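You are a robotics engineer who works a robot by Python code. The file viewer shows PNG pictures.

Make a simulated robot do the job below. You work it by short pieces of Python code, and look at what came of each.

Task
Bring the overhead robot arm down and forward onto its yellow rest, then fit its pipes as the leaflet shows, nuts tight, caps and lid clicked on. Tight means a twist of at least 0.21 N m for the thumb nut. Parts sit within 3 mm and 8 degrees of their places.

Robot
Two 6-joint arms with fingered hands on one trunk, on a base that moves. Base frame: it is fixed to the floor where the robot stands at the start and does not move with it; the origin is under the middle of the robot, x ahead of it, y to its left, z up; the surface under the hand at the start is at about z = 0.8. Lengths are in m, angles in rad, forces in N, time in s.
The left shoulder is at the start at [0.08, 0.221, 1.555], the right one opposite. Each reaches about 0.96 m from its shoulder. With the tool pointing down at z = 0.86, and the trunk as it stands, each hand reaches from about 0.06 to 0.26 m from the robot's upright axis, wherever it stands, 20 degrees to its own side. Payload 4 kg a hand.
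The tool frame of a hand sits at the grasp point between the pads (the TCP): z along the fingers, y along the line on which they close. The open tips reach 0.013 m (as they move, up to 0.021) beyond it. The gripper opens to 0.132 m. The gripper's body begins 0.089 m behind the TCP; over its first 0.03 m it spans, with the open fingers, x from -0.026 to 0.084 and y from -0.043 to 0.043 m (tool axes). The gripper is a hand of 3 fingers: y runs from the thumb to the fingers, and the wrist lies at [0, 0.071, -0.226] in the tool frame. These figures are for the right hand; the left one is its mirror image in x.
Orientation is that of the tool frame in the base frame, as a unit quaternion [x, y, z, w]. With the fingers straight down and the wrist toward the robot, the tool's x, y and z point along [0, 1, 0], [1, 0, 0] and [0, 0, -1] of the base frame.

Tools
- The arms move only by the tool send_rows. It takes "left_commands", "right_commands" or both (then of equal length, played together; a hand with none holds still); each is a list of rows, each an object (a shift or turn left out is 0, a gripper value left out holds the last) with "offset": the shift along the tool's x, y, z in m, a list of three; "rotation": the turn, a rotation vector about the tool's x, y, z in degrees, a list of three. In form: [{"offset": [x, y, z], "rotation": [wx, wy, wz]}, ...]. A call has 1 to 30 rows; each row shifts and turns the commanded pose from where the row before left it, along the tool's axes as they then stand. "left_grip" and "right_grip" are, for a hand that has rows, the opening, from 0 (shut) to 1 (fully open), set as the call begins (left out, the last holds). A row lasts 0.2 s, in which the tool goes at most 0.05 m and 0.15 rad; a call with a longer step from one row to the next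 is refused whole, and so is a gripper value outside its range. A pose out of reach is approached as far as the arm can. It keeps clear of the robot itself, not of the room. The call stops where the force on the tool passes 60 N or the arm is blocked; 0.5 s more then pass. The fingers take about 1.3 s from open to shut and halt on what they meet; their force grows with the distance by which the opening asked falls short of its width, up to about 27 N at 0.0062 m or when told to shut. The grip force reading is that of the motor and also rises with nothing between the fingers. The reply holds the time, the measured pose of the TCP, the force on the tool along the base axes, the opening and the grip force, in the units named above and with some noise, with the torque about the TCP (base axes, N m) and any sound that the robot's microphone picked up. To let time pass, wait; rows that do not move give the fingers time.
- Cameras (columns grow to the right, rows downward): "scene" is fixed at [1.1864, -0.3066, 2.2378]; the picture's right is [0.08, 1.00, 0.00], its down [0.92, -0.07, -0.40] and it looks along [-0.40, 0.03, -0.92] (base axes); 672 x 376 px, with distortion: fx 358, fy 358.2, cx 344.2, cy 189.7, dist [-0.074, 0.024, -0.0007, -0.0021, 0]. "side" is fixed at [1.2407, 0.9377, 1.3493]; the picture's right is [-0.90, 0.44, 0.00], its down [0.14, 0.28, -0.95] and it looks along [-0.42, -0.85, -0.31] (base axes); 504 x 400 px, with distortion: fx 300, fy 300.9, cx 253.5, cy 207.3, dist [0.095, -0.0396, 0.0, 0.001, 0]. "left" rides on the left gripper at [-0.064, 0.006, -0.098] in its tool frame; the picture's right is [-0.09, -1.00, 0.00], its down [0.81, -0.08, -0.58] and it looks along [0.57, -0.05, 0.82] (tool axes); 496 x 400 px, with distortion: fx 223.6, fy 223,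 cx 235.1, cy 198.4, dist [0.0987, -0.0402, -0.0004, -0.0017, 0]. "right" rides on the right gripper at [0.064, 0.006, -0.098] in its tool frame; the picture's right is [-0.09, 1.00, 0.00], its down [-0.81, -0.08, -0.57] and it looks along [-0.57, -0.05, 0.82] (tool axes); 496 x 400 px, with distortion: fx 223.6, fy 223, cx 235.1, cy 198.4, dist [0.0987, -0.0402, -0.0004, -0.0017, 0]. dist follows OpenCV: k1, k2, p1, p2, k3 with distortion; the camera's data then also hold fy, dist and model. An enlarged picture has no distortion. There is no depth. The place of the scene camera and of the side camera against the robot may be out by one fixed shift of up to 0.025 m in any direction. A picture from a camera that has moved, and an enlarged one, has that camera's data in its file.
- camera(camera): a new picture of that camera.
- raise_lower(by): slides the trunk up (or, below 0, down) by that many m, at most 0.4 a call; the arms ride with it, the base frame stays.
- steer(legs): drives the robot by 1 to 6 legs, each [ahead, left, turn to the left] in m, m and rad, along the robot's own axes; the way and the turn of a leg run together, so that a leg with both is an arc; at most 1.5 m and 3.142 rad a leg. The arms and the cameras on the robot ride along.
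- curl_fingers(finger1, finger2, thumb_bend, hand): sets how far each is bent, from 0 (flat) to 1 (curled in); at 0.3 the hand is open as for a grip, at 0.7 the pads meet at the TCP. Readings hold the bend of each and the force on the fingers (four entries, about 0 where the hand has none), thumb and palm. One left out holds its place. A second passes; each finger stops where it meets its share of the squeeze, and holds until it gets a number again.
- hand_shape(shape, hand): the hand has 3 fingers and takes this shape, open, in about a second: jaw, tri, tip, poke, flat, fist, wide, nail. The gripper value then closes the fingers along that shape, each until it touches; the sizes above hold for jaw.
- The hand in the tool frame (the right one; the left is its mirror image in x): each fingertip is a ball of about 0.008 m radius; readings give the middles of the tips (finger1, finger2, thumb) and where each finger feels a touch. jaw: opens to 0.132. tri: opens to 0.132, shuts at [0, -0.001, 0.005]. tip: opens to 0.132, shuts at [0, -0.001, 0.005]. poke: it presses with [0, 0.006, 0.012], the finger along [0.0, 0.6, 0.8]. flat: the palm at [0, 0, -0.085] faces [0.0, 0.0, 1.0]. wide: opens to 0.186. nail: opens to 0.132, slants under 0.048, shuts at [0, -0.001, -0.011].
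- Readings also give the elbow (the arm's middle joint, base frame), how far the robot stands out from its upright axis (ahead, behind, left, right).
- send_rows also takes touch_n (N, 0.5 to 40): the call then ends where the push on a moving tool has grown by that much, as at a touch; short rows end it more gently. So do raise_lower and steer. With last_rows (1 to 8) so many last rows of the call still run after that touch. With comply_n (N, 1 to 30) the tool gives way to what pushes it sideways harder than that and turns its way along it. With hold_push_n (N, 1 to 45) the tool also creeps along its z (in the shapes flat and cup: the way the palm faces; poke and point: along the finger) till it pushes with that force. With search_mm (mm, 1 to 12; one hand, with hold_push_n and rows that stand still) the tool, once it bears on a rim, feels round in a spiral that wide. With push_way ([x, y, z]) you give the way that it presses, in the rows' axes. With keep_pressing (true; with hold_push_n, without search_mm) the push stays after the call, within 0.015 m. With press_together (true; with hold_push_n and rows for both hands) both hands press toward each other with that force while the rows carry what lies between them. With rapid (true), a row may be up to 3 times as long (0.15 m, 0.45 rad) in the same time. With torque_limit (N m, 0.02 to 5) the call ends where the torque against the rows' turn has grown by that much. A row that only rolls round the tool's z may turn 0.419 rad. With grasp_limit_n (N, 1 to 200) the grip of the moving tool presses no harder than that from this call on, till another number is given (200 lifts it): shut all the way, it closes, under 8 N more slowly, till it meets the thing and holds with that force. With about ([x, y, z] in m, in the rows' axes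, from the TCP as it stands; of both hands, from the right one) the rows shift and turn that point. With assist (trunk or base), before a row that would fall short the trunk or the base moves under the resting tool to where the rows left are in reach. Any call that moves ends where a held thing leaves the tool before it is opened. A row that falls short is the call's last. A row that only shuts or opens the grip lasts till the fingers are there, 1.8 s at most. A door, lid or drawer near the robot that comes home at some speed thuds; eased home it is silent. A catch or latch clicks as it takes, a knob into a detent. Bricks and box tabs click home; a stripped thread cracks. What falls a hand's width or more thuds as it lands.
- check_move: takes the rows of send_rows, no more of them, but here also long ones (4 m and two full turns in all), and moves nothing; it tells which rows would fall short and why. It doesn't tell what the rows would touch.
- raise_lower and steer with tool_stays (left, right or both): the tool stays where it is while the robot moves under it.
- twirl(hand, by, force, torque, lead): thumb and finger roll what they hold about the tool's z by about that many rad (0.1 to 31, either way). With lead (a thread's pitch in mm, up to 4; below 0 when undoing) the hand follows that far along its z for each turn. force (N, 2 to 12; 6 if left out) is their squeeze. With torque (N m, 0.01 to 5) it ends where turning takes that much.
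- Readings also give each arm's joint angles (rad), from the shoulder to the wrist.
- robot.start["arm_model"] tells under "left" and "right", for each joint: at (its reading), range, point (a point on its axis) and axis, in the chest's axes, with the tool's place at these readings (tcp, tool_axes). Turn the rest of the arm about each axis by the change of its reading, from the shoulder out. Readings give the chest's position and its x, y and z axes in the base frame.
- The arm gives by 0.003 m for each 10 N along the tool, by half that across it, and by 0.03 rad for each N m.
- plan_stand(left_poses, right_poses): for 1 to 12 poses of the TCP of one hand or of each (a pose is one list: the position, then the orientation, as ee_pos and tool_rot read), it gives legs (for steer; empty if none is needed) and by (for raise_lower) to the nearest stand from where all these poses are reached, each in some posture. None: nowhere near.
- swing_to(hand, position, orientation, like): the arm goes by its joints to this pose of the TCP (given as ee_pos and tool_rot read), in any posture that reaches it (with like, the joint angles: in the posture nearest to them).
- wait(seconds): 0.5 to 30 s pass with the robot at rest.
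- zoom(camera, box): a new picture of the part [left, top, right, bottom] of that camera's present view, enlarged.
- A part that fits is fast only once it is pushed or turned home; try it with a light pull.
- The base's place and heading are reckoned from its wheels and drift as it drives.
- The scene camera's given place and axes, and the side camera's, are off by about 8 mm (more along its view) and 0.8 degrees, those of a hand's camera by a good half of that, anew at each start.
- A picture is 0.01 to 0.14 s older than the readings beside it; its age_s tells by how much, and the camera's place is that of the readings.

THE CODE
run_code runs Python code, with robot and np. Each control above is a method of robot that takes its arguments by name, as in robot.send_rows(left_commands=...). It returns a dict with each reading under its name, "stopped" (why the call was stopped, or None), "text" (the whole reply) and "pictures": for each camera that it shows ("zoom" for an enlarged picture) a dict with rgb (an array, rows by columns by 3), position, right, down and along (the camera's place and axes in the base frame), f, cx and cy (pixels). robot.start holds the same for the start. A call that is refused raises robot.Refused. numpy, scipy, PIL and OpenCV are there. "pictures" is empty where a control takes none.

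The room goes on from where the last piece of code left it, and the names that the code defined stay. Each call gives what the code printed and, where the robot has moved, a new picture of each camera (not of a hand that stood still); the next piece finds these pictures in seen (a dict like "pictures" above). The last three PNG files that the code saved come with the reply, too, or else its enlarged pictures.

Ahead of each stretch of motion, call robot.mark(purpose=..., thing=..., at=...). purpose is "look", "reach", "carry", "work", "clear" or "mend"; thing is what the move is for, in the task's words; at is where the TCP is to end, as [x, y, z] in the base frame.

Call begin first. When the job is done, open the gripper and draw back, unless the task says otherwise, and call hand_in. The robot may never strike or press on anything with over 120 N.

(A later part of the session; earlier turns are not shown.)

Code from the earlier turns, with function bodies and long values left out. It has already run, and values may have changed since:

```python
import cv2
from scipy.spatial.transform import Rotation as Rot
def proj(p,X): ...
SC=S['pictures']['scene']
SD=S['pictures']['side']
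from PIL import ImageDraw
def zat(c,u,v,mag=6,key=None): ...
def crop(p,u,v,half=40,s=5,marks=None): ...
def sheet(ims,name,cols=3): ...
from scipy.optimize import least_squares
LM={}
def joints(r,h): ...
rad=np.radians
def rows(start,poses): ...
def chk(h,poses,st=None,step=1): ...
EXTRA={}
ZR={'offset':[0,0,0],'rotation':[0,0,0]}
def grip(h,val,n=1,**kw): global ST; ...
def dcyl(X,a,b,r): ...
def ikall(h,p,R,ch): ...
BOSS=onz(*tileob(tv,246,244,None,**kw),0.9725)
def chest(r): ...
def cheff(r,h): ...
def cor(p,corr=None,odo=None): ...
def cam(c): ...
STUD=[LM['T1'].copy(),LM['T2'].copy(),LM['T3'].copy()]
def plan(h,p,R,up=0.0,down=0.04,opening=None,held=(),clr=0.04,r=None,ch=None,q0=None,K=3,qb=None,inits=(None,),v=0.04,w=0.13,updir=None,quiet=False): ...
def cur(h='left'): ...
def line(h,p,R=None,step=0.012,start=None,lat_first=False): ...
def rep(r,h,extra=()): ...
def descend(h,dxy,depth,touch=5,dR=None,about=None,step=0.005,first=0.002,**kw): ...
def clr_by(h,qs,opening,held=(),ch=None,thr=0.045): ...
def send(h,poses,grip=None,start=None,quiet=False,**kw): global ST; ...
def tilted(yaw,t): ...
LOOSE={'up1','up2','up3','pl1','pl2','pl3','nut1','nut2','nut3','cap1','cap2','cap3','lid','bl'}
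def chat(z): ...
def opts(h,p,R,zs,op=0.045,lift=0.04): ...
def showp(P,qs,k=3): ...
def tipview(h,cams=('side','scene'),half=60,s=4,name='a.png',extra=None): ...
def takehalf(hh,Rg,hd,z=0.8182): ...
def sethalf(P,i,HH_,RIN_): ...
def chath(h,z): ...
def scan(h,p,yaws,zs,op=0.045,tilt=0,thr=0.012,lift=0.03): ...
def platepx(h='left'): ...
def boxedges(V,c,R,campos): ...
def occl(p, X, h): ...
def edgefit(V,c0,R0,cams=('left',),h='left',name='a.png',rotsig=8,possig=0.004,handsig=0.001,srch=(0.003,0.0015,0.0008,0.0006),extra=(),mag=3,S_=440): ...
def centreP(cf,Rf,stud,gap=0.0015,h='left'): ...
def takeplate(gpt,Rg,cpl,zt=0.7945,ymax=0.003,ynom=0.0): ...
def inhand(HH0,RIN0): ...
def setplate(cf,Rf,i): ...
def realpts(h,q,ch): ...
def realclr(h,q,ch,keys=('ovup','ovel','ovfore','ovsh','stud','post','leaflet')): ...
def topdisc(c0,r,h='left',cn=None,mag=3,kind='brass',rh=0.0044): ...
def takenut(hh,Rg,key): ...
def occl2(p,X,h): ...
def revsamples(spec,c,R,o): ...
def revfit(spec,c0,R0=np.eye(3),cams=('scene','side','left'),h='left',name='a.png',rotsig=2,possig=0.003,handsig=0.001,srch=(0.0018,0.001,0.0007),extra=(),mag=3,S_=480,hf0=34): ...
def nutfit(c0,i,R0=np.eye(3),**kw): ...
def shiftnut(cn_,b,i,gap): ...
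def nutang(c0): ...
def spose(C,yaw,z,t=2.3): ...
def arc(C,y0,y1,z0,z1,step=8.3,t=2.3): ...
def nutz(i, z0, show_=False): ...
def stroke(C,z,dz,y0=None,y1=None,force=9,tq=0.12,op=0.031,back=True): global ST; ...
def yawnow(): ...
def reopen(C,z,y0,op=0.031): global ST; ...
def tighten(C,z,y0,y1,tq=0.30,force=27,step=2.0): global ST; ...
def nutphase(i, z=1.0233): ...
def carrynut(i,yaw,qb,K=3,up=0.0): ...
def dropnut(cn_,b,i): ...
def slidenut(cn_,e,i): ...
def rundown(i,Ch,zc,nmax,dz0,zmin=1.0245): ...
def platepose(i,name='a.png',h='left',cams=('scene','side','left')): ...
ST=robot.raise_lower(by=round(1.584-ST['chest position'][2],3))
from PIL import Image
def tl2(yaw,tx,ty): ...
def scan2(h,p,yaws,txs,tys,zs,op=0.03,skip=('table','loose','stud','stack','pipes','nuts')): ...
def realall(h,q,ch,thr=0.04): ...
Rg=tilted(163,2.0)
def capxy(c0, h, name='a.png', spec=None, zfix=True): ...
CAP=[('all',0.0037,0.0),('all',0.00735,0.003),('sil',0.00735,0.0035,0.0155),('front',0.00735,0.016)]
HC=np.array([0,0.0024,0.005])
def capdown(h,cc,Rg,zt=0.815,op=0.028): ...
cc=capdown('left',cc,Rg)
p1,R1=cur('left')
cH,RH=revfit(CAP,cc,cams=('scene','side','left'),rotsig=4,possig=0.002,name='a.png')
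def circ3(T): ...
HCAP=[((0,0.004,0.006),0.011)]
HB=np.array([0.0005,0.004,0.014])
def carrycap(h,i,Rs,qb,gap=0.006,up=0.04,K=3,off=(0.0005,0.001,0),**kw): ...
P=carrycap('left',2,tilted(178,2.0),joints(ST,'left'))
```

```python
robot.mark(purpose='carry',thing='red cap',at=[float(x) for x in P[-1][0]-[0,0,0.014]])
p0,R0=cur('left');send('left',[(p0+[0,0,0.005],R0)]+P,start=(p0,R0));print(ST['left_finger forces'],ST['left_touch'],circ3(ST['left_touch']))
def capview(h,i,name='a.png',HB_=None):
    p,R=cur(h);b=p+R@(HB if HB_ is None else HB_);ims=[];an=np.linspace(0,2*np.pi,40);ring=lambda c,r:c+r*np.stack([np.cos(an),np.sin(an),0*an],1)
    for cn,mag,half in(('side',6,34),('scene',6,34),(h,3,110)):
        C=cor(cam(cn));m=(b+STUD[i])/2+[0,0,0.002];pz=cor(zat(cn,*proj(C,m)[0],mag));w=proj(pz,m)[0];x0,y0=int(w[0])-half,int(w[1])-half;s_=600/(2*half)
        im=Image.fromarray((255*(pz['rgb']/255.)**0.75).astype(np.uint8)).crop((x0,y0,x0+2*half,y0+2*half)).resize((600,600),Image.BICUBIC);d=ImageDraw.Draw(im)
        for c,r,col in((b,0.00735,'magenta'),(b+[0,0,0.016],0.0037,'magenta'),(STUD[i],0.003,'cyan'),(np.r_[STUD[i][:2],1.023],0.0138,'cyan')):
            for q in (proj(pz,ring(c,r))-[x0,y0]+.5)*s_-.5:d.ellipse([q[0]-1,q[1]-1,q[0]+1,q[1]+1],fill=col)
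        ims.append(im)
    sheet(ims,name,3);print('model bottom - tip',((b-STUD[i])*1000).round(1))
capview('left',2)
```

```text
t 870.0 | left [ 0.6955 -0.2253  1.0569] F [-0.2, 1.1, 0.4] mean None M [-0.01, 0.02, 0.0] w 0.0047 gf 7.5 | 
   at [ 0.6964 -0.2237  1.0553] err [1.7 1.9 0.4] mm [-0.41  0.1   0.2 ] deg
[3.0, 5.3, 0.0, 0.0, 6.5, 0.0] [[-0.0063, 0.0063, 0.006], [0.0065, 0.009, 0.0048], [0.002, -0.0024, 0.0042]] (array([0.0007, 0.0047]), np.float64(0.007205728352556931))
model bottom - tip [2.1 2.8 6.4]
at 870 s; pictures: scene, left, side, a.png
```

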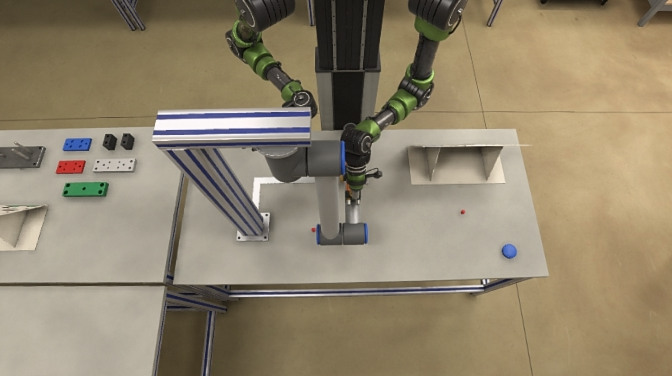

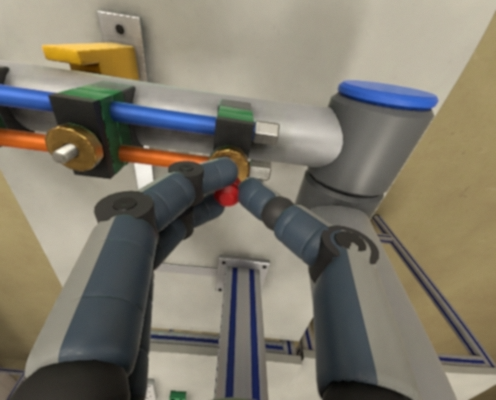

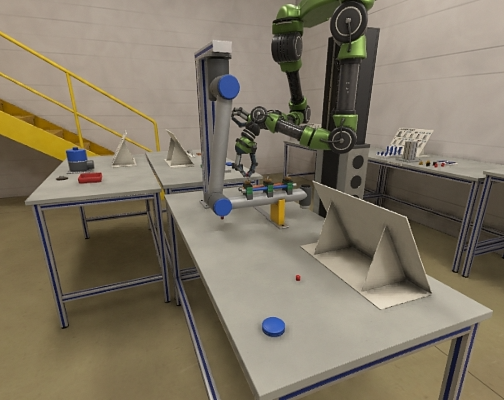

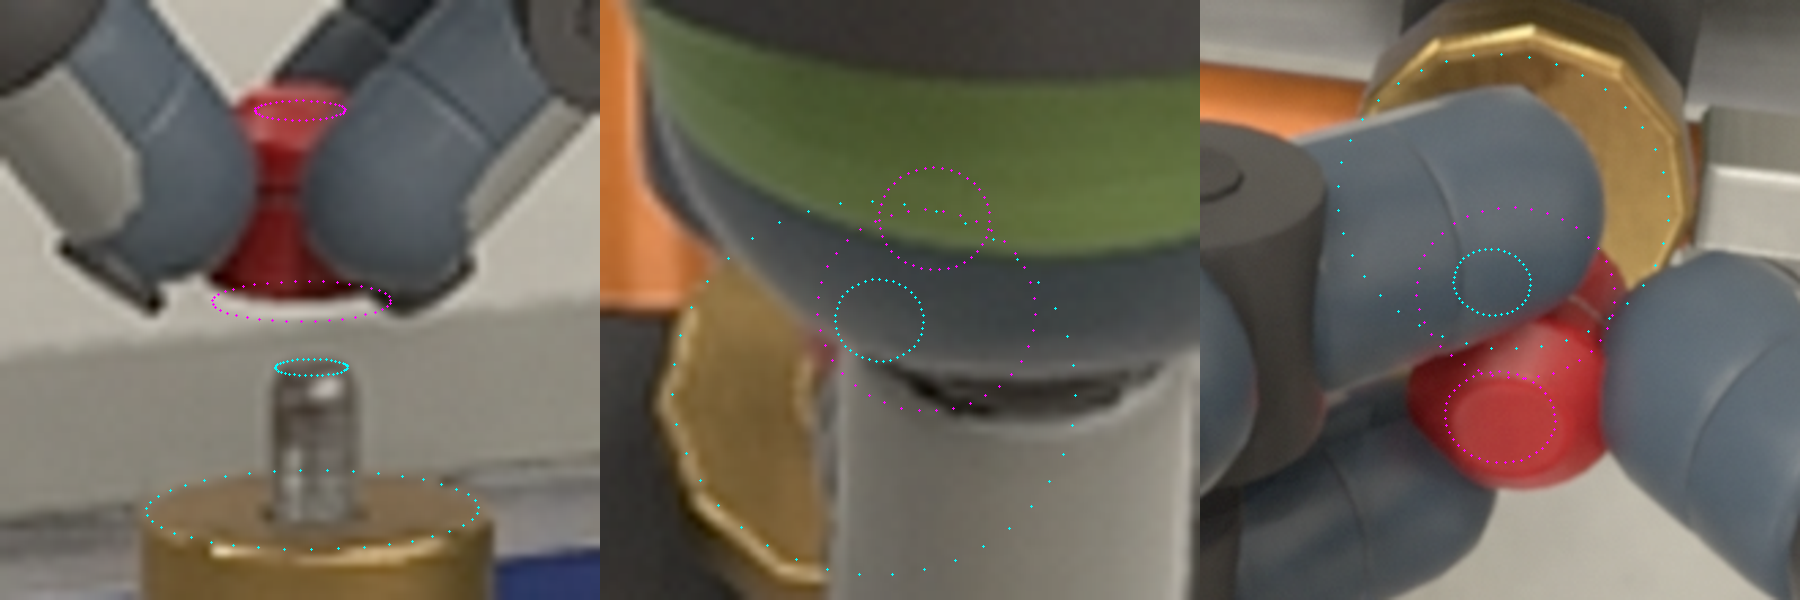

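```python
def avgzoom(cn,X,mag,n=4):
    C=cor(cam(cn) if cn in('left','right') else {'scene':SC,'side':SD}[cn]);uv=proj(C,X)[0];ps=[zat(cn,*uv,mag) for _ in range(n)]
    p=cor(ps[0]);p=dict(p);p['rgb']=np.mean([q['rgb'].astype(np.float32) for q in ps],0).round().astype(np.uint8);return p
p,R=cur('left');b=p+R@HB;m=(b+STUD[2])/2+[0,0,0.002]
pS=avgzoom('side',m,6);pH=avgzoom('left',m,4)
def big(p,X,half,S_=900,g=0.7):
    w=proj(p,X)[0];q=dict(p);q['rgb']=(255*(p['rgb']/255.)**g).astype(np.uint8);return crop(q,w[0],w[1],half=half,s=S_//(2*half))
sheet([big(pS,m,30),big(pH,m,150)],'a.png',2)
```

```text
at 870 s; pictures: a.png
```

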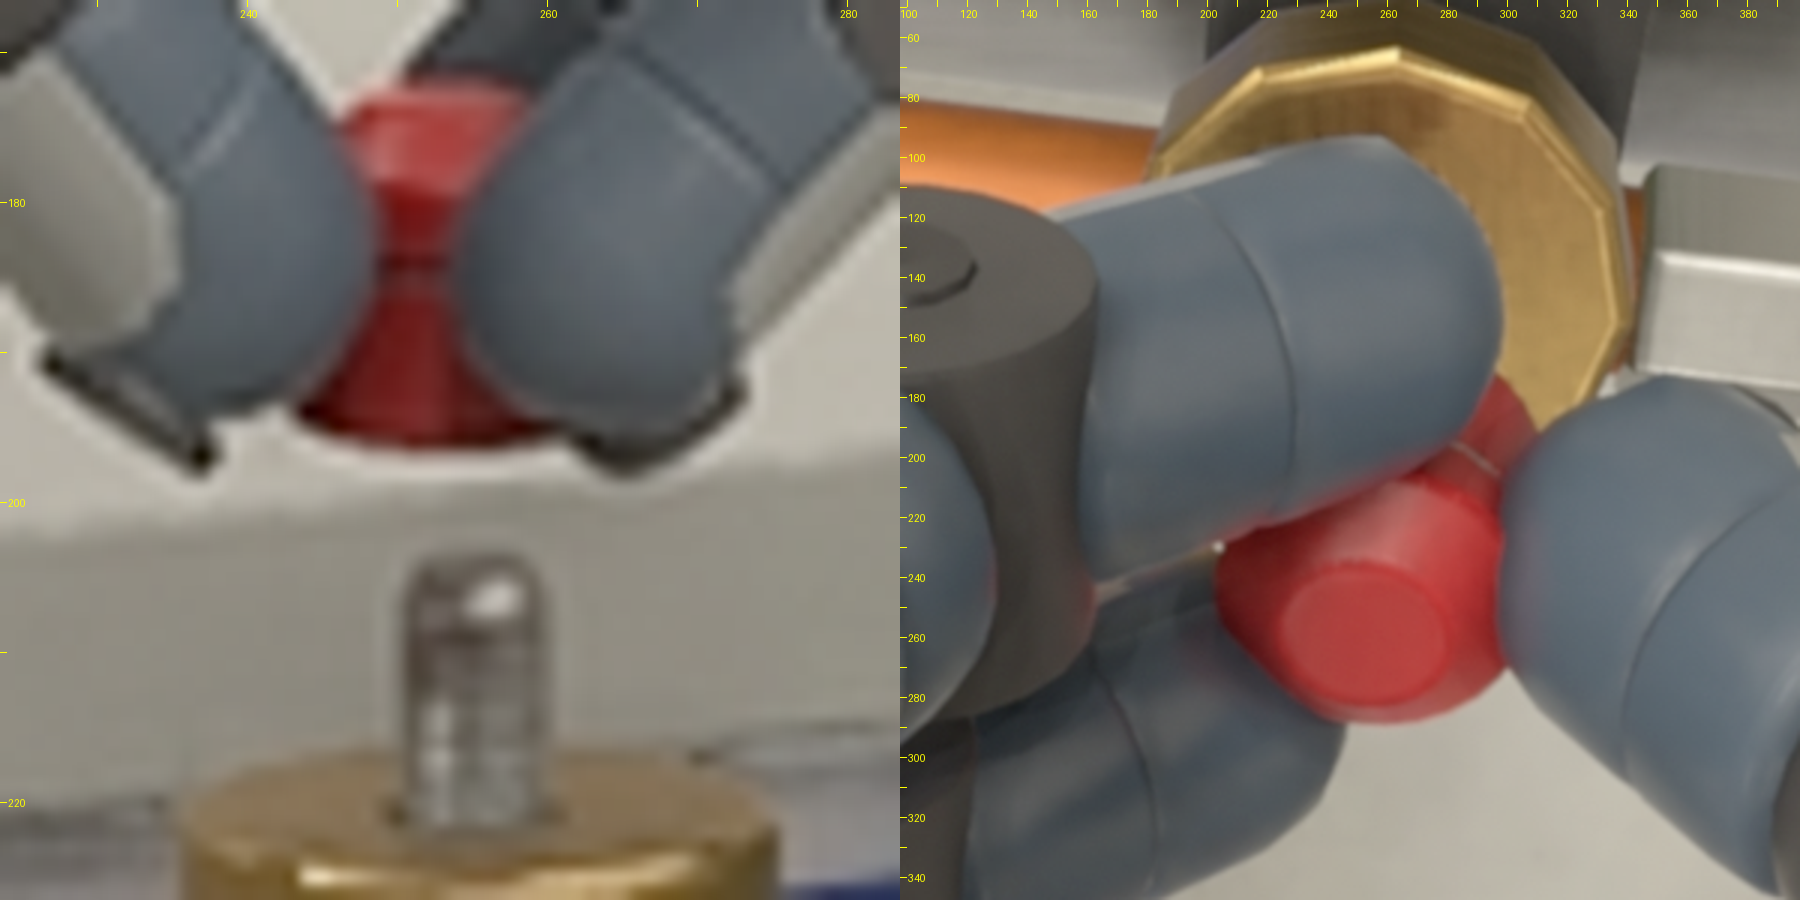

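```python
def ringfit(obs,c0,i,rot0=np.zeros(2),rotsig=4,handsig=0.002,R0=np.eye(3)):
    # obs: (picture, hand?, 'cap'|'fix', radius, drop, [uv]); cap rings hang under c, fixed rings under the stud tip
    an=np.linspace(0,2*np.pi,720);U=np.stack([np.cos(an),np.sin(an),0*an],1)
    def f(x):
        R=Rot.from_rotvec([x[3],x[4],0]).as_matrix()@R0;r=[]
        for p,hand,kind,rr,dz,Q in obs:
            X=(c0+x[:3]+(rr*U-[0,0,dz])@R.T) if kind=='cap' else STUD[i]+rr*U-[0,0,dz]
            if hand:X=X+x[5:8]
            uv=proj(p,X);mm=np.linalg.norm(X[0]-p['position'])/p['f'];ce=uv.mean(0)
            for q in Q:
                d=np.linalg.norm(uv-q,axis=1);j=d.argmin();t=uv[(j+1)%719]-uv[j-1];n=np.array([t[1],-t[0]])/np.linalg.norm(t);r.append((q-uv[j])@n*mm/(0.0002 if hand else 0.0004))
        return np.r_[r,x[:3]/0.004,x[3:5]/rad(rotsig),x[5:]/handsig]
    s=least_squares(f,np.zeros(8),x_scale=[.001]*3+[.02]*2+[.001]*3,diff_step=None,loss='soft_l1');x=s.x;R=Rot.from_rotvec([x[3],x[4],0]).as_matrix()@R0;c=c0+x[:3];b=c-R[:,2]*0.016
    cov=np.sqrt(np.diag(np.linalg.inv(s.jac.T@s.jac)))
    print('bottom - tip',((b-STUD[i])*1000).round(1),'axis',R[:,2].round(3),'hand off',(x[5:]*1000).round(1),'sd',(cov*1000).round(1),'res',s.fun[:-8].round(1));return c,R,b
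hs=lambda L:[np.array([240+(x-247)/15,180+(y-202)/15]) for x,y in L];hh_=lambda L:[np.array([100+(x-907)/3,60+(y-37)/3]) for x,y in L]
obs=[(pH,1,'cap',0.0037,0,hh_([(1281,630),(1447,640),(1355,562),(1368,705),(1305,580),(1425,685)])),
(pH,1,'cap',0.00735,0.003,hh_([(1214,575),(1385,724),(1450,710),(1500,675),(1260,665),(1230,625),(1420,478),(1470,490)])),
(pH,1,'cap',0.00735,0.016,hh_([(1495,372),(1520,398),(1538,430)])),
(pH,1,'fix',0.0141,0.0126,hh_([(1257,68),(1398,48),(1533,100),(1612,207),(1626,328),(1158,152),(1590,420)])),
(pS,0,'cap',0.00735,0.016,hs([(300,418),(340,440),(430,452),(520,447),(565,438)])),
(pS,0,'cap',0.0037,0,hs([(410,78),(470,80)])),
(pS,0,'cap',0.00735,0.003,hs([(385,188),(420,195),(455,198)])),
(pS,0,'fix',0.0139,0.0126,hs([(183,815),(778,830),(400,750),(560,752),(470,878)]))]
cC,RC,bC=ringfit(obs,b+[0,0,0.018],2);p,R=cur('left');print('in tool',R.T@(bC-p))
```

```text
bottom - tip [2.  0.8 7.7] axis [-0.02   0.024  1.   ] hand off [1.3 2.3 0.6] sd [ 0.2  0.4  0.2 20.9 19.   0.2  0.4  1. ] res [-0.7  0.  -0.3 -1.2 -0.5 -0.7  0.2  0.5  0.5  0.3  2.9  2.2  2.5 -0.3  1.1  0.4 -0.6 -0.9 -0.   0.1  0.8 -1.3 -1.2 -4.4  1.2  0.4  0.2  0.4  0.3 -0.1  0.1
 -0.2 -0.7 -0.9 -0.7 -2.9 -0.4 -0.1  1. ]
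in tool [0.0025 0.0041 0.0127]
at 870 s; pictures: none, as the robot has not moved
```

```python
HB=np.array([0.0015,0.0041,0.0127]);e=bC-STUD[2];z0=cur('left')[0][2]
descend('left',-e,0.0175,touch=3,first=0.002,step=0.0022)
print(ST['left_finger forces'],ST['left_touch'],[l for l in ST['text'].split('\n') if 'sound' in l or 'heard' in l or 'click' in l])
capview('left',2)
```

```text
t 872.8 | left [ 0.6924 -0.2249  1.0408] F [0.9, -0.2, 1.9] mean None M [-0.02, 0.01, -0.01] w 0.0048 gf 8.0 | stopped in row 10 (left hand): the force on the tool changed by as much as was asked; the commanded pose now lies on the row's line, as far along as the tool got
   at [ 0.6924 -0.2246  1.0402] err [-2.1 -0.1  2.4] mm [0.   0.02 0.02] deg
   went down 15.1 mm
[2.5, 6.0, 0.1, 0.0, 7.4, 0.1] [[-0.0048, 0.0045, 0.0046], [0.0064, 0.0079, 0.0041], [0.0009, -0.0037, 0.0047]] []
model bottom - tip [-2.   0.9 -7.4]
at 873 s; pictures: scene, left, side, a.png
```

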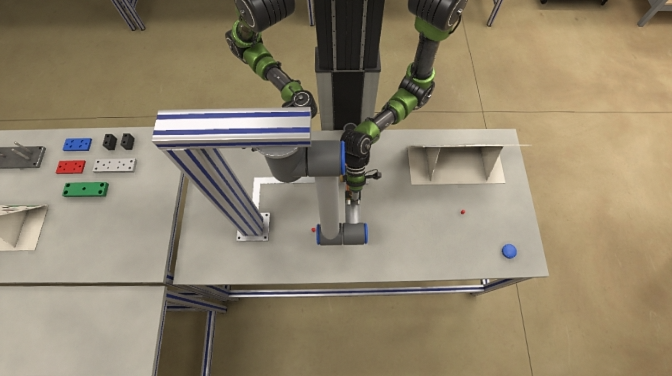

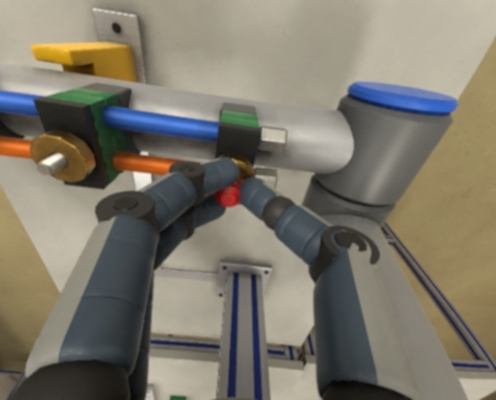

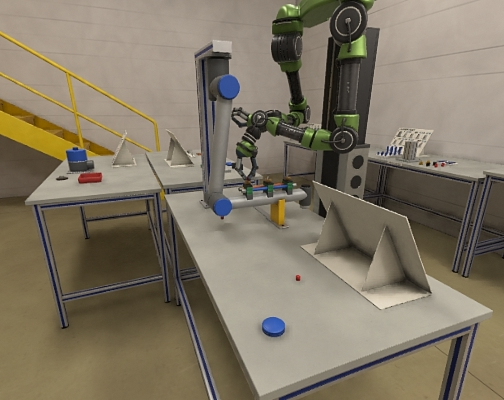

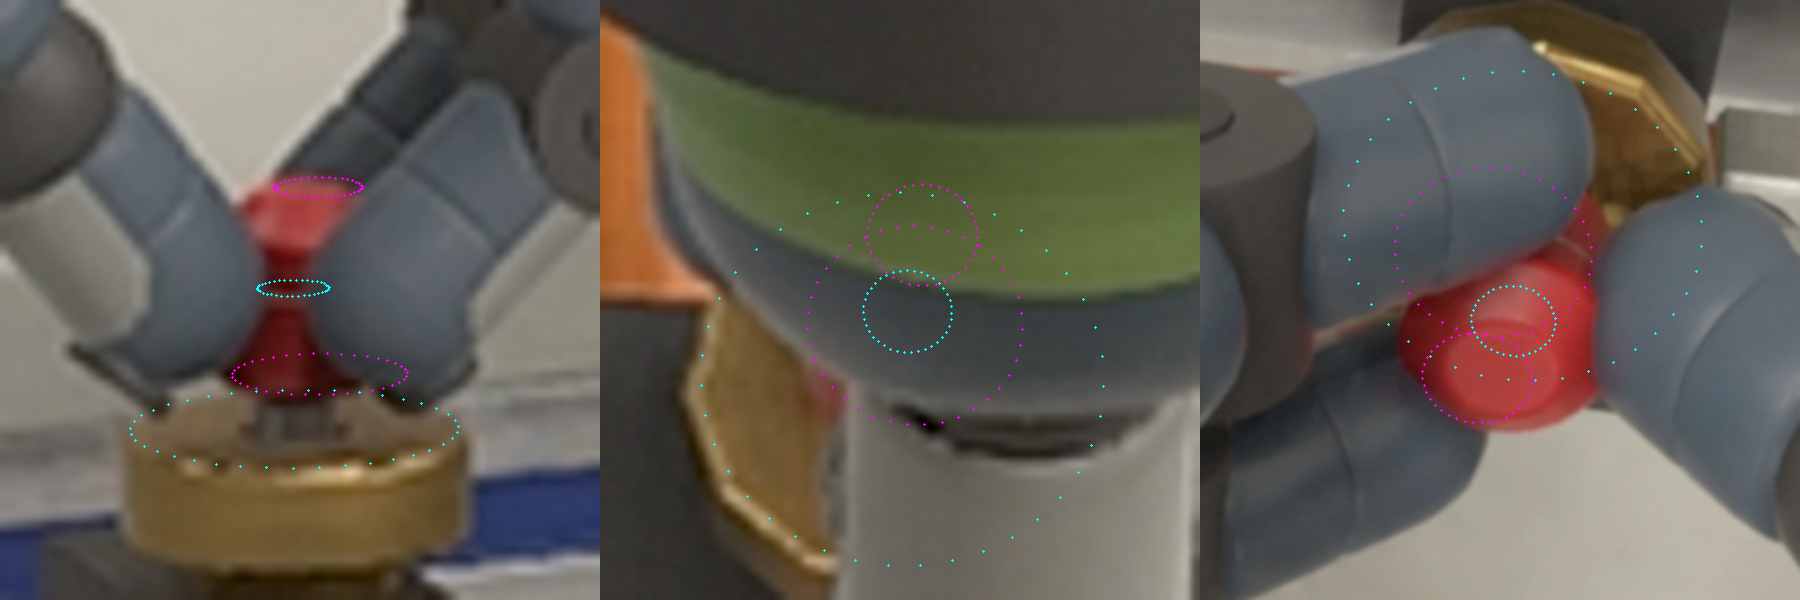

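```python
robot.mark(purpose='work',thing='red cap',at=[0.693,-0.2247,1.039])
def snd():return [l for l in ST['text'].split('\n') if any(w in l.lower() for w in('sound','heard','click','thud','crack','microphone'))]
p0,R0=cur('left');r0=rows((p0,R0),[(p0+[0.0009,-0.0002,0],R0)])
ST=robot.send_rows(left_commands=r0+[dict(ZR) for _ in range(7)],left_grip=0.0,grasp_limit_n=18,hold_push_n=12);rep(ST,'left',('finger forces','fingertips','touch'));print(snd());print(ST['text'][:300])
capview('left',2)
```

```text
t 874.5 | left [ 0.6948 -0.2258  1.037 ] F [4.3, 1.3, 10.9] mean [4.25, -0.63, 8.22] M [0.02, 0.03, 0.0] w 0.0057 gf 18.1 ('finger forces', [4.5, 13.9, 0.0, 0.1, 18.3, 0.1]) ('fingertips', [[-0.0121, 0.0011, 0.0031], [0.0121, 0.0127, 0.0045], [0.0, -0.0076, 0.0023]]) ('touch', [[-0.0056, 0.0059, 0.0018], [0.0082, 0.0084, 0.0029], [0.0011, -0.0023, 0.0018]]) | heard: snap
['heard: snap']
time: 874.5
left_ee_pos: [0.6896, -0.2205, 1.037]
left_tool_rot: [-0.695, 0.718, 0.008, -0.015]
left_contact_force: [4.3, 1.3, 10.9]
left_mean force: [4.25, -0.63, 8.22]
left_moment: [0.02, 0.03, 0.0]
left_width: 0.0057
left_grasp_force: 18.1
left_shape: tip
left_bend: [0.73, 0.68, 0.68]
left_finger
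model bottom - tip [ -0.4   0.4 -11.9]
at 875 s; pictures: scene, left, side, a.png
```

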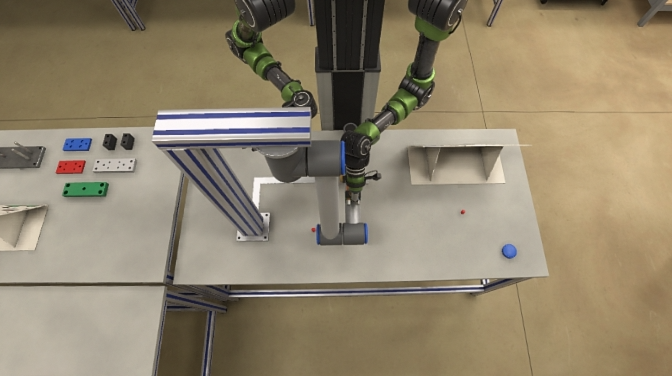

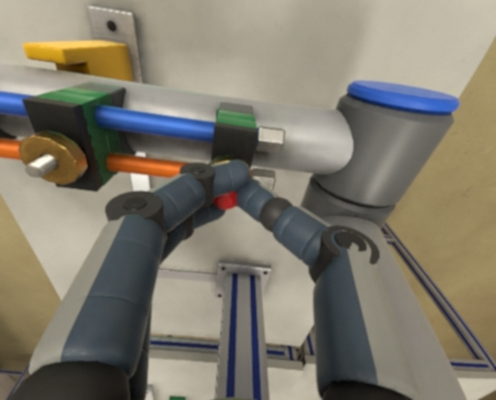

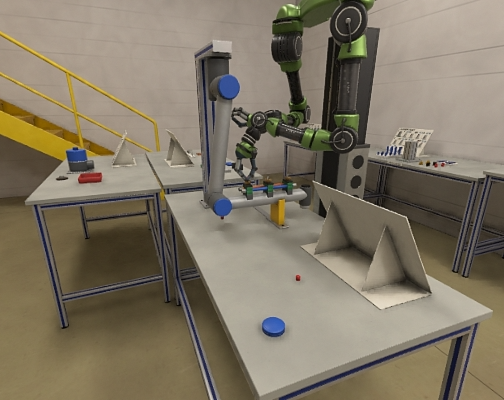

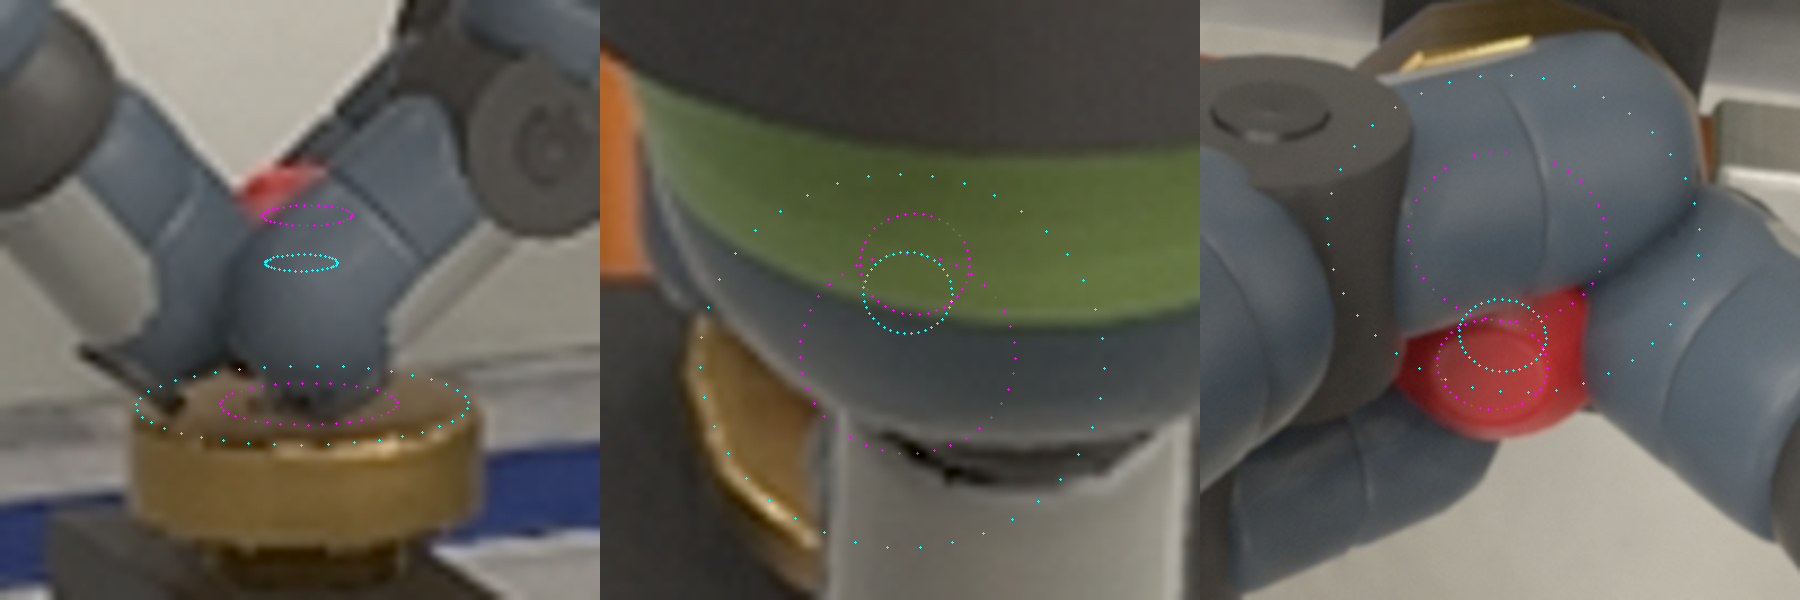

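```python
def vmove(h,dz,n=2,still=2,**kw):
    global ST
    p0,R0=cur(h);r=rows((p0,R0),[(p0+[0,0,dz*k/n],R0) for k in range(1,n+1)])
    ST=robot.send_rows(**{h+'_commands':r+[dict(ZR) for _ in range(still)]},**kw);rep(ST,h,('finger forces',));print('   dz',round((cur(h)[0][2]-p0[2])*1000,1),snd())
vmove('left',0.0052,n=4,still=3,left_grip=0.0,grasp_limit_n=12)
capview('left',2)
```

```text
t 876.3 | left [ 0.6943 -0.2255  1.038 ] F [4.0, -1.0, 2.7] mean [4.22, -1.05, 2.04] M [0.0, -0.03, 0.01] w 0.005 gf 12.0 ('finger forces', [3.0, 11.0, 0.0, 0.1, 11.1, 0.0]) | 
   dz 2.7 []
model bottom - tip [-0.3 -0.2 -9.2]
at 876 s; pictures: scene, side, a.png
```

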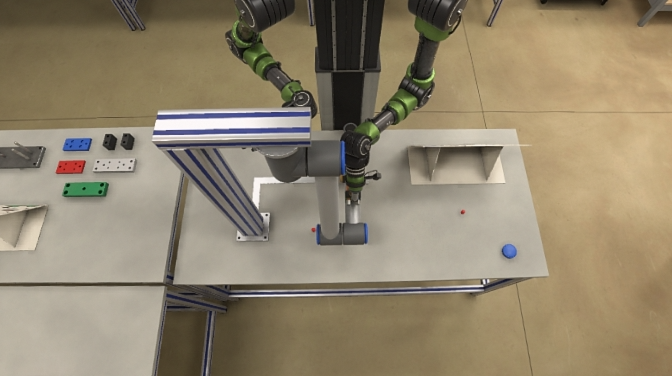

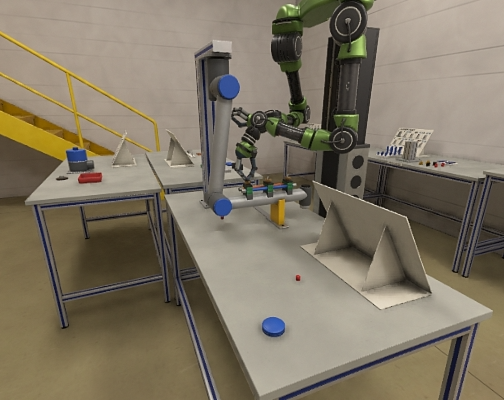

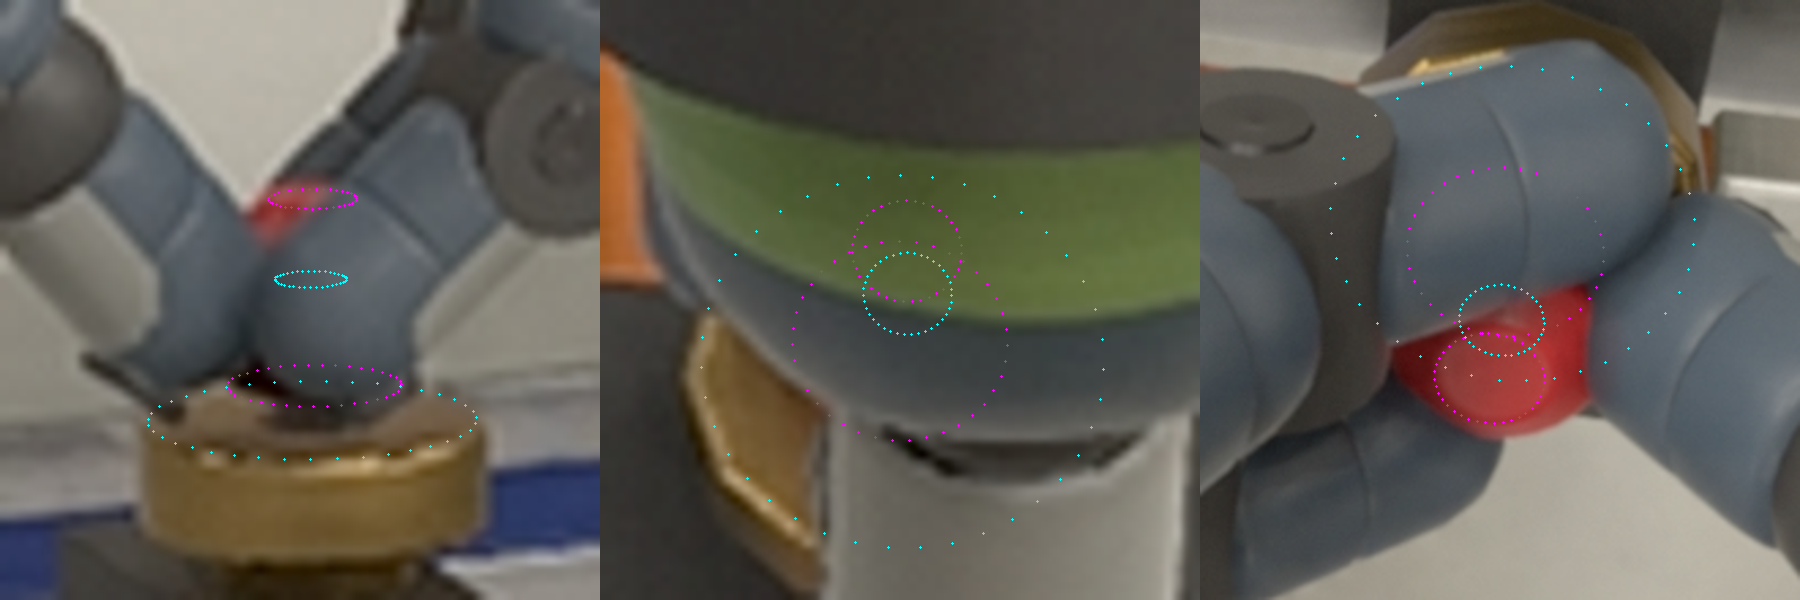

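```python
vmove('left',0.0045,n=6,still=2,touch_n=4.5)
def capz(i,name='b.png'):
    # top of the cap on stud i, side camera
    p=avgzoom('side',STUD[i],6,2);I=p['rgb'].astype(float);red=cv2.GaussianBlur((I[...,0]-I[...,1]).astype(np.float32),(0,0),0.5);zs=np.arange(1.02,1.06,0.0001);uv=proj(p,np.c_[np.tile(STUD[i][:2],(len(zs),1)),zs]).astype(np.float32)
    v=cv2.remap(red,uv[None,:,0],uv[None,:,1],cv2.INTER_LINEAR)[0];ok=(v>0.5*v[zs>1.035].max())&(zs>1.035);return round(zs[ok].max()-0.0009,4),big(p,STUD[i],30,600)
z,im=capz(2);print(z);im.save('b.png')
```

```text
t 878.3 | left [ 0.6937 -0.2271  1.0389] F [3.5, -1.4, -1.1] mean None M [0.0, 0.03, -0.01] w 0.0041 gf 11.7 ('finger forces', [3.6, 11.2, 0.0, 0.1, 9.7, 0.0]) | stopped in row 7 (left hand): the force on the tool changed by as much as was asked; the commanded pose now lies on the row's line, as far along as the tool got
   dz 0.3 []
1.0425
at 878 s; pictures: scene, side, b.png
```

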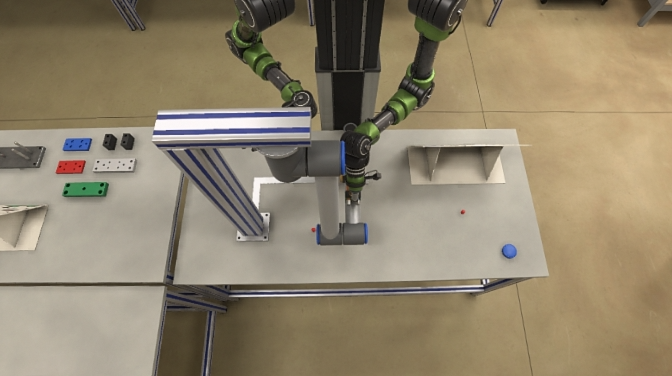

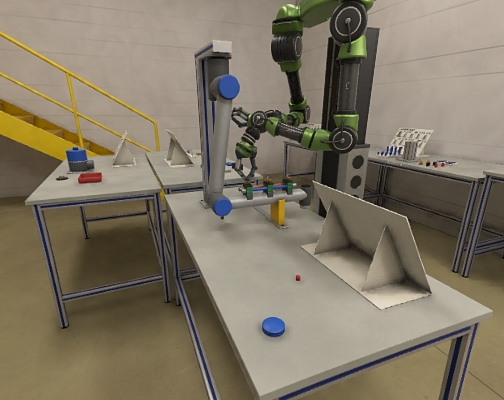

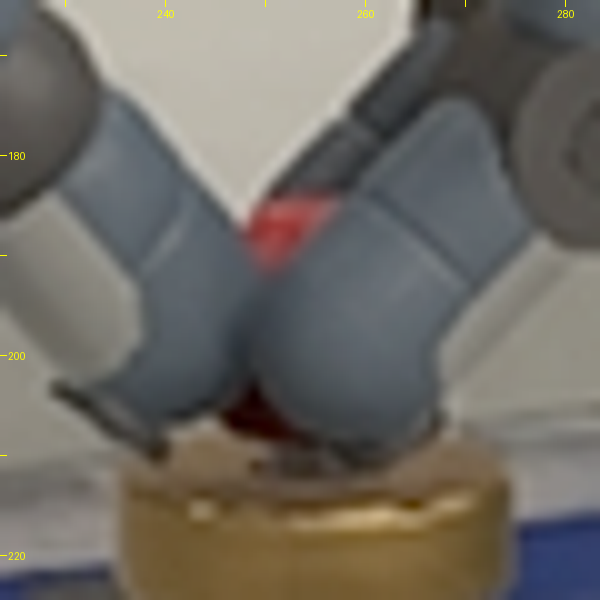

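```python
CAPSON=[2]
EXTRA['caps']=lambda X:np.min([dcyl(X,np.r_[STUD[i][:2],1.023],np.r_[STUD[i][:2],1.043],0.0075) for i in CAPSON],0)
chN=cheff(ST,'left');chR=cheff(ST,'right');zN=chest(ST)[0][2];print(zN)
def yawscan(h,p,zs,op,tx=2,ty=0,dz=0.03,step=15,skip=('table','loose','stud','stack','pipes','nuts','caps')):
    for z in zs:
        o=[]
        for yw in range(0,360,step):
            a=[]
            for d in(0,dz):
                c=[r for r in scan2(h,p+[0,0,d],[yw],[tx],[ty],[z],op=op,skip=skip) if r[9][4]<0]
                if c:a.append(c[0])
            if len(a)==2 and min(x[0] for x in a)>0.005:o.append(f"{yw}:m{min(x[5] for x in a)}/{min(a,key=lambda x:x[5])[6]},{min(x[0] for x in a)*1000:.0f}mm,j7={a[0][9][5]}")
        print(h,z,' '.join(o))
print('cap3');yawscan('left',np.r_[LM['cap3'][:2],0.815],(1.584,1.54,1.5),0.03)
print('lid');yawscan('left',np.r_[LM['lid'][:2],0.815],(1.5,1.45,1.4,1.35),0.08)
print('boss');yawscan('left',BOSS+[0,0,0.01],(1.584,1.55,1.5),0.08,skip=('ovwr','ovfore'))
```

```text
1.5818
cap3
left 1.584 0:m0.26/4,81mm,j7=-0.46 15:m0.22/4,81mm,j7=-0.27 30:m0.2/4,81mm,j7=-0.08 45:m0.2/4,81mm,j7=0.1 60:m0.22/4,81mm,j7=0.29 75:m0.27/4,79mm,j7=0.49 90:m0.34/4,67mm,j7=0.69 105:m0.43/4,52mm,j7=0.88 120:m0.55/4,38mm,j7=1.08 135:m0.68/4,27mm,j7=1.28 150:m0.77/2,19mm,j7=1.49 165:m0.82/2,14mm,j7=1.73 180:m0.87/2,11mm,j7=2.01 195:m0.55/5,10mm,j7=2.38 210:m0.08/5,12mm,j7=2.89 225:m0.15/5,15mm,j7=-2.82 240:m0.6/5,21mm,j7=-2.33 255:m0.87/2,31mm,j7=-1.97 270:m0.82/2,39mm,j7=-1.7 285:m0.76/2,49mm,j7=-1.46 300:m0.67/4,61mm,j7=-1.26 315:m0.53/4,74mm,j7=-1.06 330:m0.42/4,81mm,j7=-0.86 345:m0.33/4,81mm,j7=-0.66
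left 1.54 0:m0.1/4,58mm,j7=-0.54 15:m0.05/4,61mm,j7=-0.32 60:m0.05/4,53mm,j7=0.35 75:m0.11/4,45mm,j7=0.56 90:m0.19/4,34mm,j7=0.78 105:m0.3/4,23mm,j7=0.98 120:m0.42/4,14mm,j7=1.19 135:m0.57/4,7mm,j7=1.39 270:m0.87/4,10mm,j7=-1.81 285:m0.71/4,19mm,j7=-1.58 300:m0.55/4,26mm,j7=-1.37 315:m0.41/4,35mm,j7=-1.16 330:m0.28/4,44mm,j7=-0.96 345:m0.18/4,52mm,j7=-0.75
left 1.5 330:m0.17/4,11mm,j7=-1.03 345:m0.06/4,16mm,j7=-0.82
lid
left 1.5 
left 1.45 195:m0.23/2,63mm,j7=2.41 210:m0.09/5,57mm,j7=2.88 225:m0.06/5,59mm,j7=-2.91 240:m0.24/2,68mm,j7=-2.45
left 1.4 150:m0.12/2,53mm,j7=1.59 165:m0.37/2,28mm,j7=1.9 180:m0.5/2,12mm,j7=2.21 240:m0.38/5,11mm,j7=-2.58 255:m0.51/2,25mm,j7=-2.23 270:m0.38/2,46mm,j7=-1.92 285:m0.15/2,74mm,j7=-1.61
left 1.35 135:m0.32/2,24mm,j7=1.49 270:m0.63/2,12mm,j7=-2.05 285:m0.51/2,31mm,j7=-1.78 300:m0.33/2,55mm,j7=-1.51
boss
left 1.584 0:m0.19/4,7mm,j7=1.43 15:m0.36/4,7mm,j7=1.62 30:m0.35/2,8mm,j7=1.83 45:m0.33/2,17mm,j7=2.07 60:m0.31/2,29mm,j7=2.39 75:m0.18/5,42mm,j7=2.8 105:m0.14/0,48mm,j7=-2.55 120:m0.06/0,34mm,j7=-2.2
left 1.55 0:m0.11/4,7mm,j7=1.49 15:m0.28/2,7mm,j7=1.68 30:m0.25/2,8mm,j7=1.88 45:m0.23/2,17mm,j7=2.13 60:m0.21/2,29mm,j7=2.43 75:m0.16/5,42mm,j7=2.82 105:m0.14/0,48mm,j7=-2.59 120:m0.06/0,34mm,j7=-2.25
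left 1.5 15:m0.15/2,7mm,j7=1.77 30:m0.12/2,8mm,j7=1.97 45:m0.09/2,17mm,j7=2.21 60:m0.08/2,29mm,j7=2.49 75:m0.06/2,42mm,j7=2.85 105:m0.07/2,48mm,j7=-2.64 120:m0.06/0,34mm,j7=-2.32
at 878 s; pictures: none, as the robot has not moved
```

```python
robot.mark(purpose='clear',thing='red cap',at=[0.694,-0.226,1.075])
grip('left',0.030/0.132,n=2);print(snd())
z,im=capz(2);print(z);im.save('b.png')
Rg=tilted(280,2.0);pg=np.r_[(LM['cap3']-Rg@HC)[:2],0.833]
qb=[q for q in ikall('left',pg,Rg,cheff(ST,'left')) if q[4]<0][0]
P,qs=plan('left',pg,Rg,up=0.035,down=0.03,opening=0.030,clr=0.05,qb=qb,v=0.045,w=0.13,K=3)
cl=clr_by('left',qs,0.030,thr=0.06);print(cl);showp(P,qs,1);print([realall('left',q,cheff(ST,'left'),0.04) for q in qs]);print(chk('left',P))
```

```text
t 879.8 | left [ 0.6927 -0.2259  1.0391] F [1.0, 0.7, -0.2] mean [0.84, -0.54, -0.23] M [0.02, 0.01, 0.02] w 0.0291 gf 0.1 ('finger forces', [0.0, 0.0, 0.0, 0.1, 0.0, 0.1]) ('fingertips', [[-0.0117, 0.0223, 0.004], [0.0116, 0.0234, 0.005], [-0.0001, -0.0234, 0.0037]]) | 
[]
1.0422
rows 17 len 0.542 free (0.023, 0, 'finger', 'caps') all (0.011, 16, 'finger', 'loose') margin [1.14 0.87 0.31 2.15 0.41 0.56] |j6|min 1.11 qend [ 0.55  0.09  1.14 -0.71 -1.11 -1.6 ] zmax 1.092
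{'table': (0.018, 16, 'finger'), 'leaflet': (0.047, 16, 'fore'), 'ovup': (0.048, 0, 'palm'), 'stud': (0.025, 0, 'finger'), 'stack': (0.042, 0, 'finger'), 'loose': (0.011, 16, 'finger'), 'pipes': (0.057, 0, 'finger'), 'nuts': (0.028, 0, 'finger'), 'caps': (0.014, 0, 'finger'), 'column': (0.06, 8, 'elbow')}
   [ 0.693 -0.226  1.063] [-0.72 -0.15  2.08 -0.43 -1.42 -2.44] tilt 2 yaw 178
   [ 0.692 -0.198  1.083] [-0.67 -0.17  2.16 -0.43 -1.5  -2.44] tilt 3 yaw -177
   [ 0.69  -0.16   1.089] [-0.58 -0.2   2.22 -0.45 -1.55 -2.42] tilt 4 yaw -170
   [ 0.688 -0.126  1.092] [-0.5  -0.24  2.25 -0.46 -1.59 -2.4 ] tilt 4 yaw -163
   [ 0.689 -0.095  1.087] [-0.41 -0.26  2.26 -0.48 -1.6  -2.36] tilt 5 yaw -156
   [ 0.693 -0.066  1.072] [-0.32 -0.27  2.22 -0.5  -1.58 -2.32] tilt 5 yaw -148
   [ 0.699 -0.036  1.051] [-0.23 -0.28  2.16 -0.52 -1.54 -2.27] tilt 5 yaw -141
   [ 0.705 -0.005  1.026] [-0.14 -0.28  2.08 -0.55 -1.49 -2.21] tilt 5 yaw -134
   [0.71  0.027 1.003] [-0.04 -0.26  2.   -0.57 -1.45 -2.16] tilt 5 yaw -127
   [0.713 0.059 0.983] [ 0.05 -0.24  1.93 -0.59 -1.41 -2.1 ] tilt 5 yaw -120
   [0.717 0.09  0.965] [ 0.15 -0.21  1.85 -0.61 -1.38 -2.05] tilt 5 yaw -113
   [0.721 0.122 0.947] [ 0.24 -0.17  1.76 -0.63 -1.35 -1.98] tilt 4 yaw -106
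   [0.725 0.154 0.926] [ 0.33 -0.12  1.65 -0.64 -1.32 -1.91] tilt 3 yaw -99
   [0.729 0.187 0.902] [ 0.42 -0.06  1.52 -0.66 -1.27 -1.83] tilt 3 yaw -91
   [0.73  0.221 0.88 ] [ 0.5   0.    1.38 -0.67 -1.22 -1.74] tilt 2 yaw -84
   [0.73  0.243 0.85 ] [ 0.55  0.07  1.22 -0.7  -1.15 -1.64] tilt 2 yaw -80
   [0.73  0.243 0.833] [ 0.55  0.09  1.14 -0.71 -1.11 -1.6 ] tilt 2 yaw -80
   [0.73  0.243 0.833] [ 0.55  0.09  1.14 -0.71 -1.11 -1.6 ] tilt 2 yaw -80
[{}, {}, {}, {}, {}, {}, {}, {}, {}, {}, {}, {}, {}, {}, {}, {}, {}]
every row is in reach
at 880 s; pictures: scene, left, side, b.png
```

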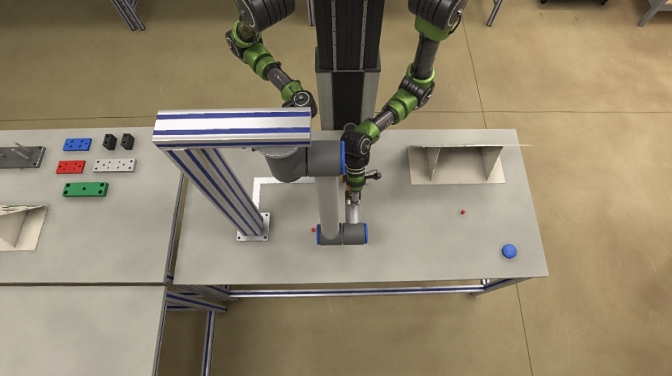

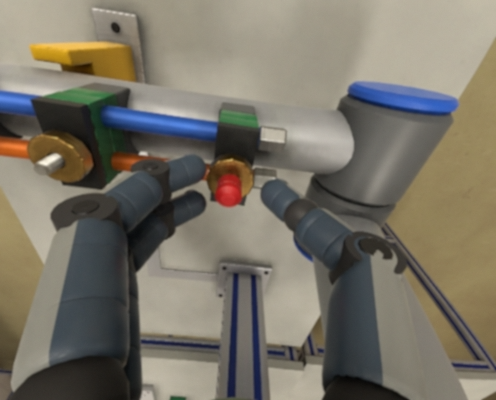

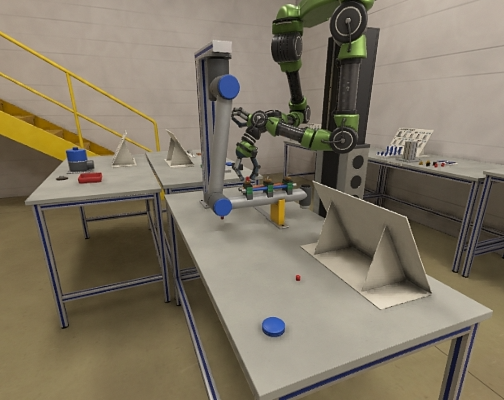

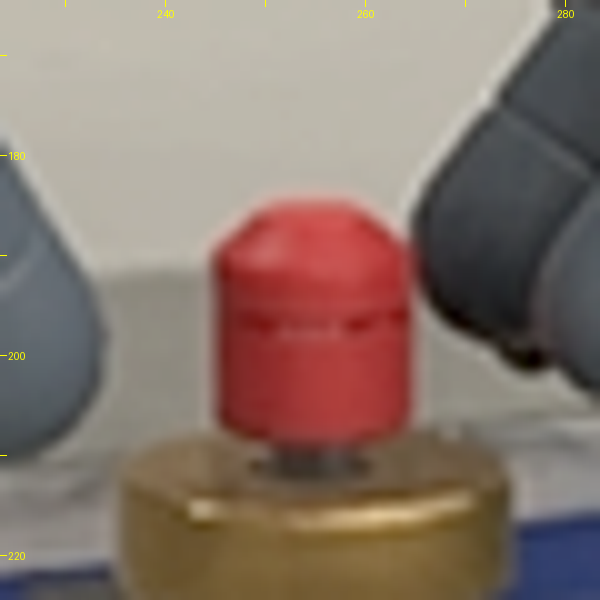

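```python
robot.mark(purpose='reach',thing='red cap',at=[float(pg[0]),float(pg[1]),0.815])
p0,R0=cur('left');send('left',[(p0+[0,0,0.008],R0)]+P,start=(p0,R0));print(chest(ST)[0])
cc=capxy(LM['cap3'],'left');p0,R0=cur('left');print(cc,cc-LM['cap3'],'in tool',R0.T@(cc-p0))
```

```text
t 883.8 | left [0.7295 0.2406 0.8304] F [-0.1, 0.3, -0.4] mean None M [-0.01, 0.01, 0.03] w 0.0298 gf 0.0 | 
   at [0.7313 0.2413 0.8306] err [ 1.8 -1.4 -2.4] mm [-0.05  0.01  0.21] deg
[ 0.3148 -0.2133  1.5826]
rev fit shift [-0.6  0.2 -1.5] rot [-0.  0.] hand off [0. 0. 0.] n [106]
[0.7286 0.2402 0.8177] [-0.0014  0.      0.    ] in tool [-0.0029  0.0001  0.0129]
at 884 s; pictures: scene, left, side, a.png
```

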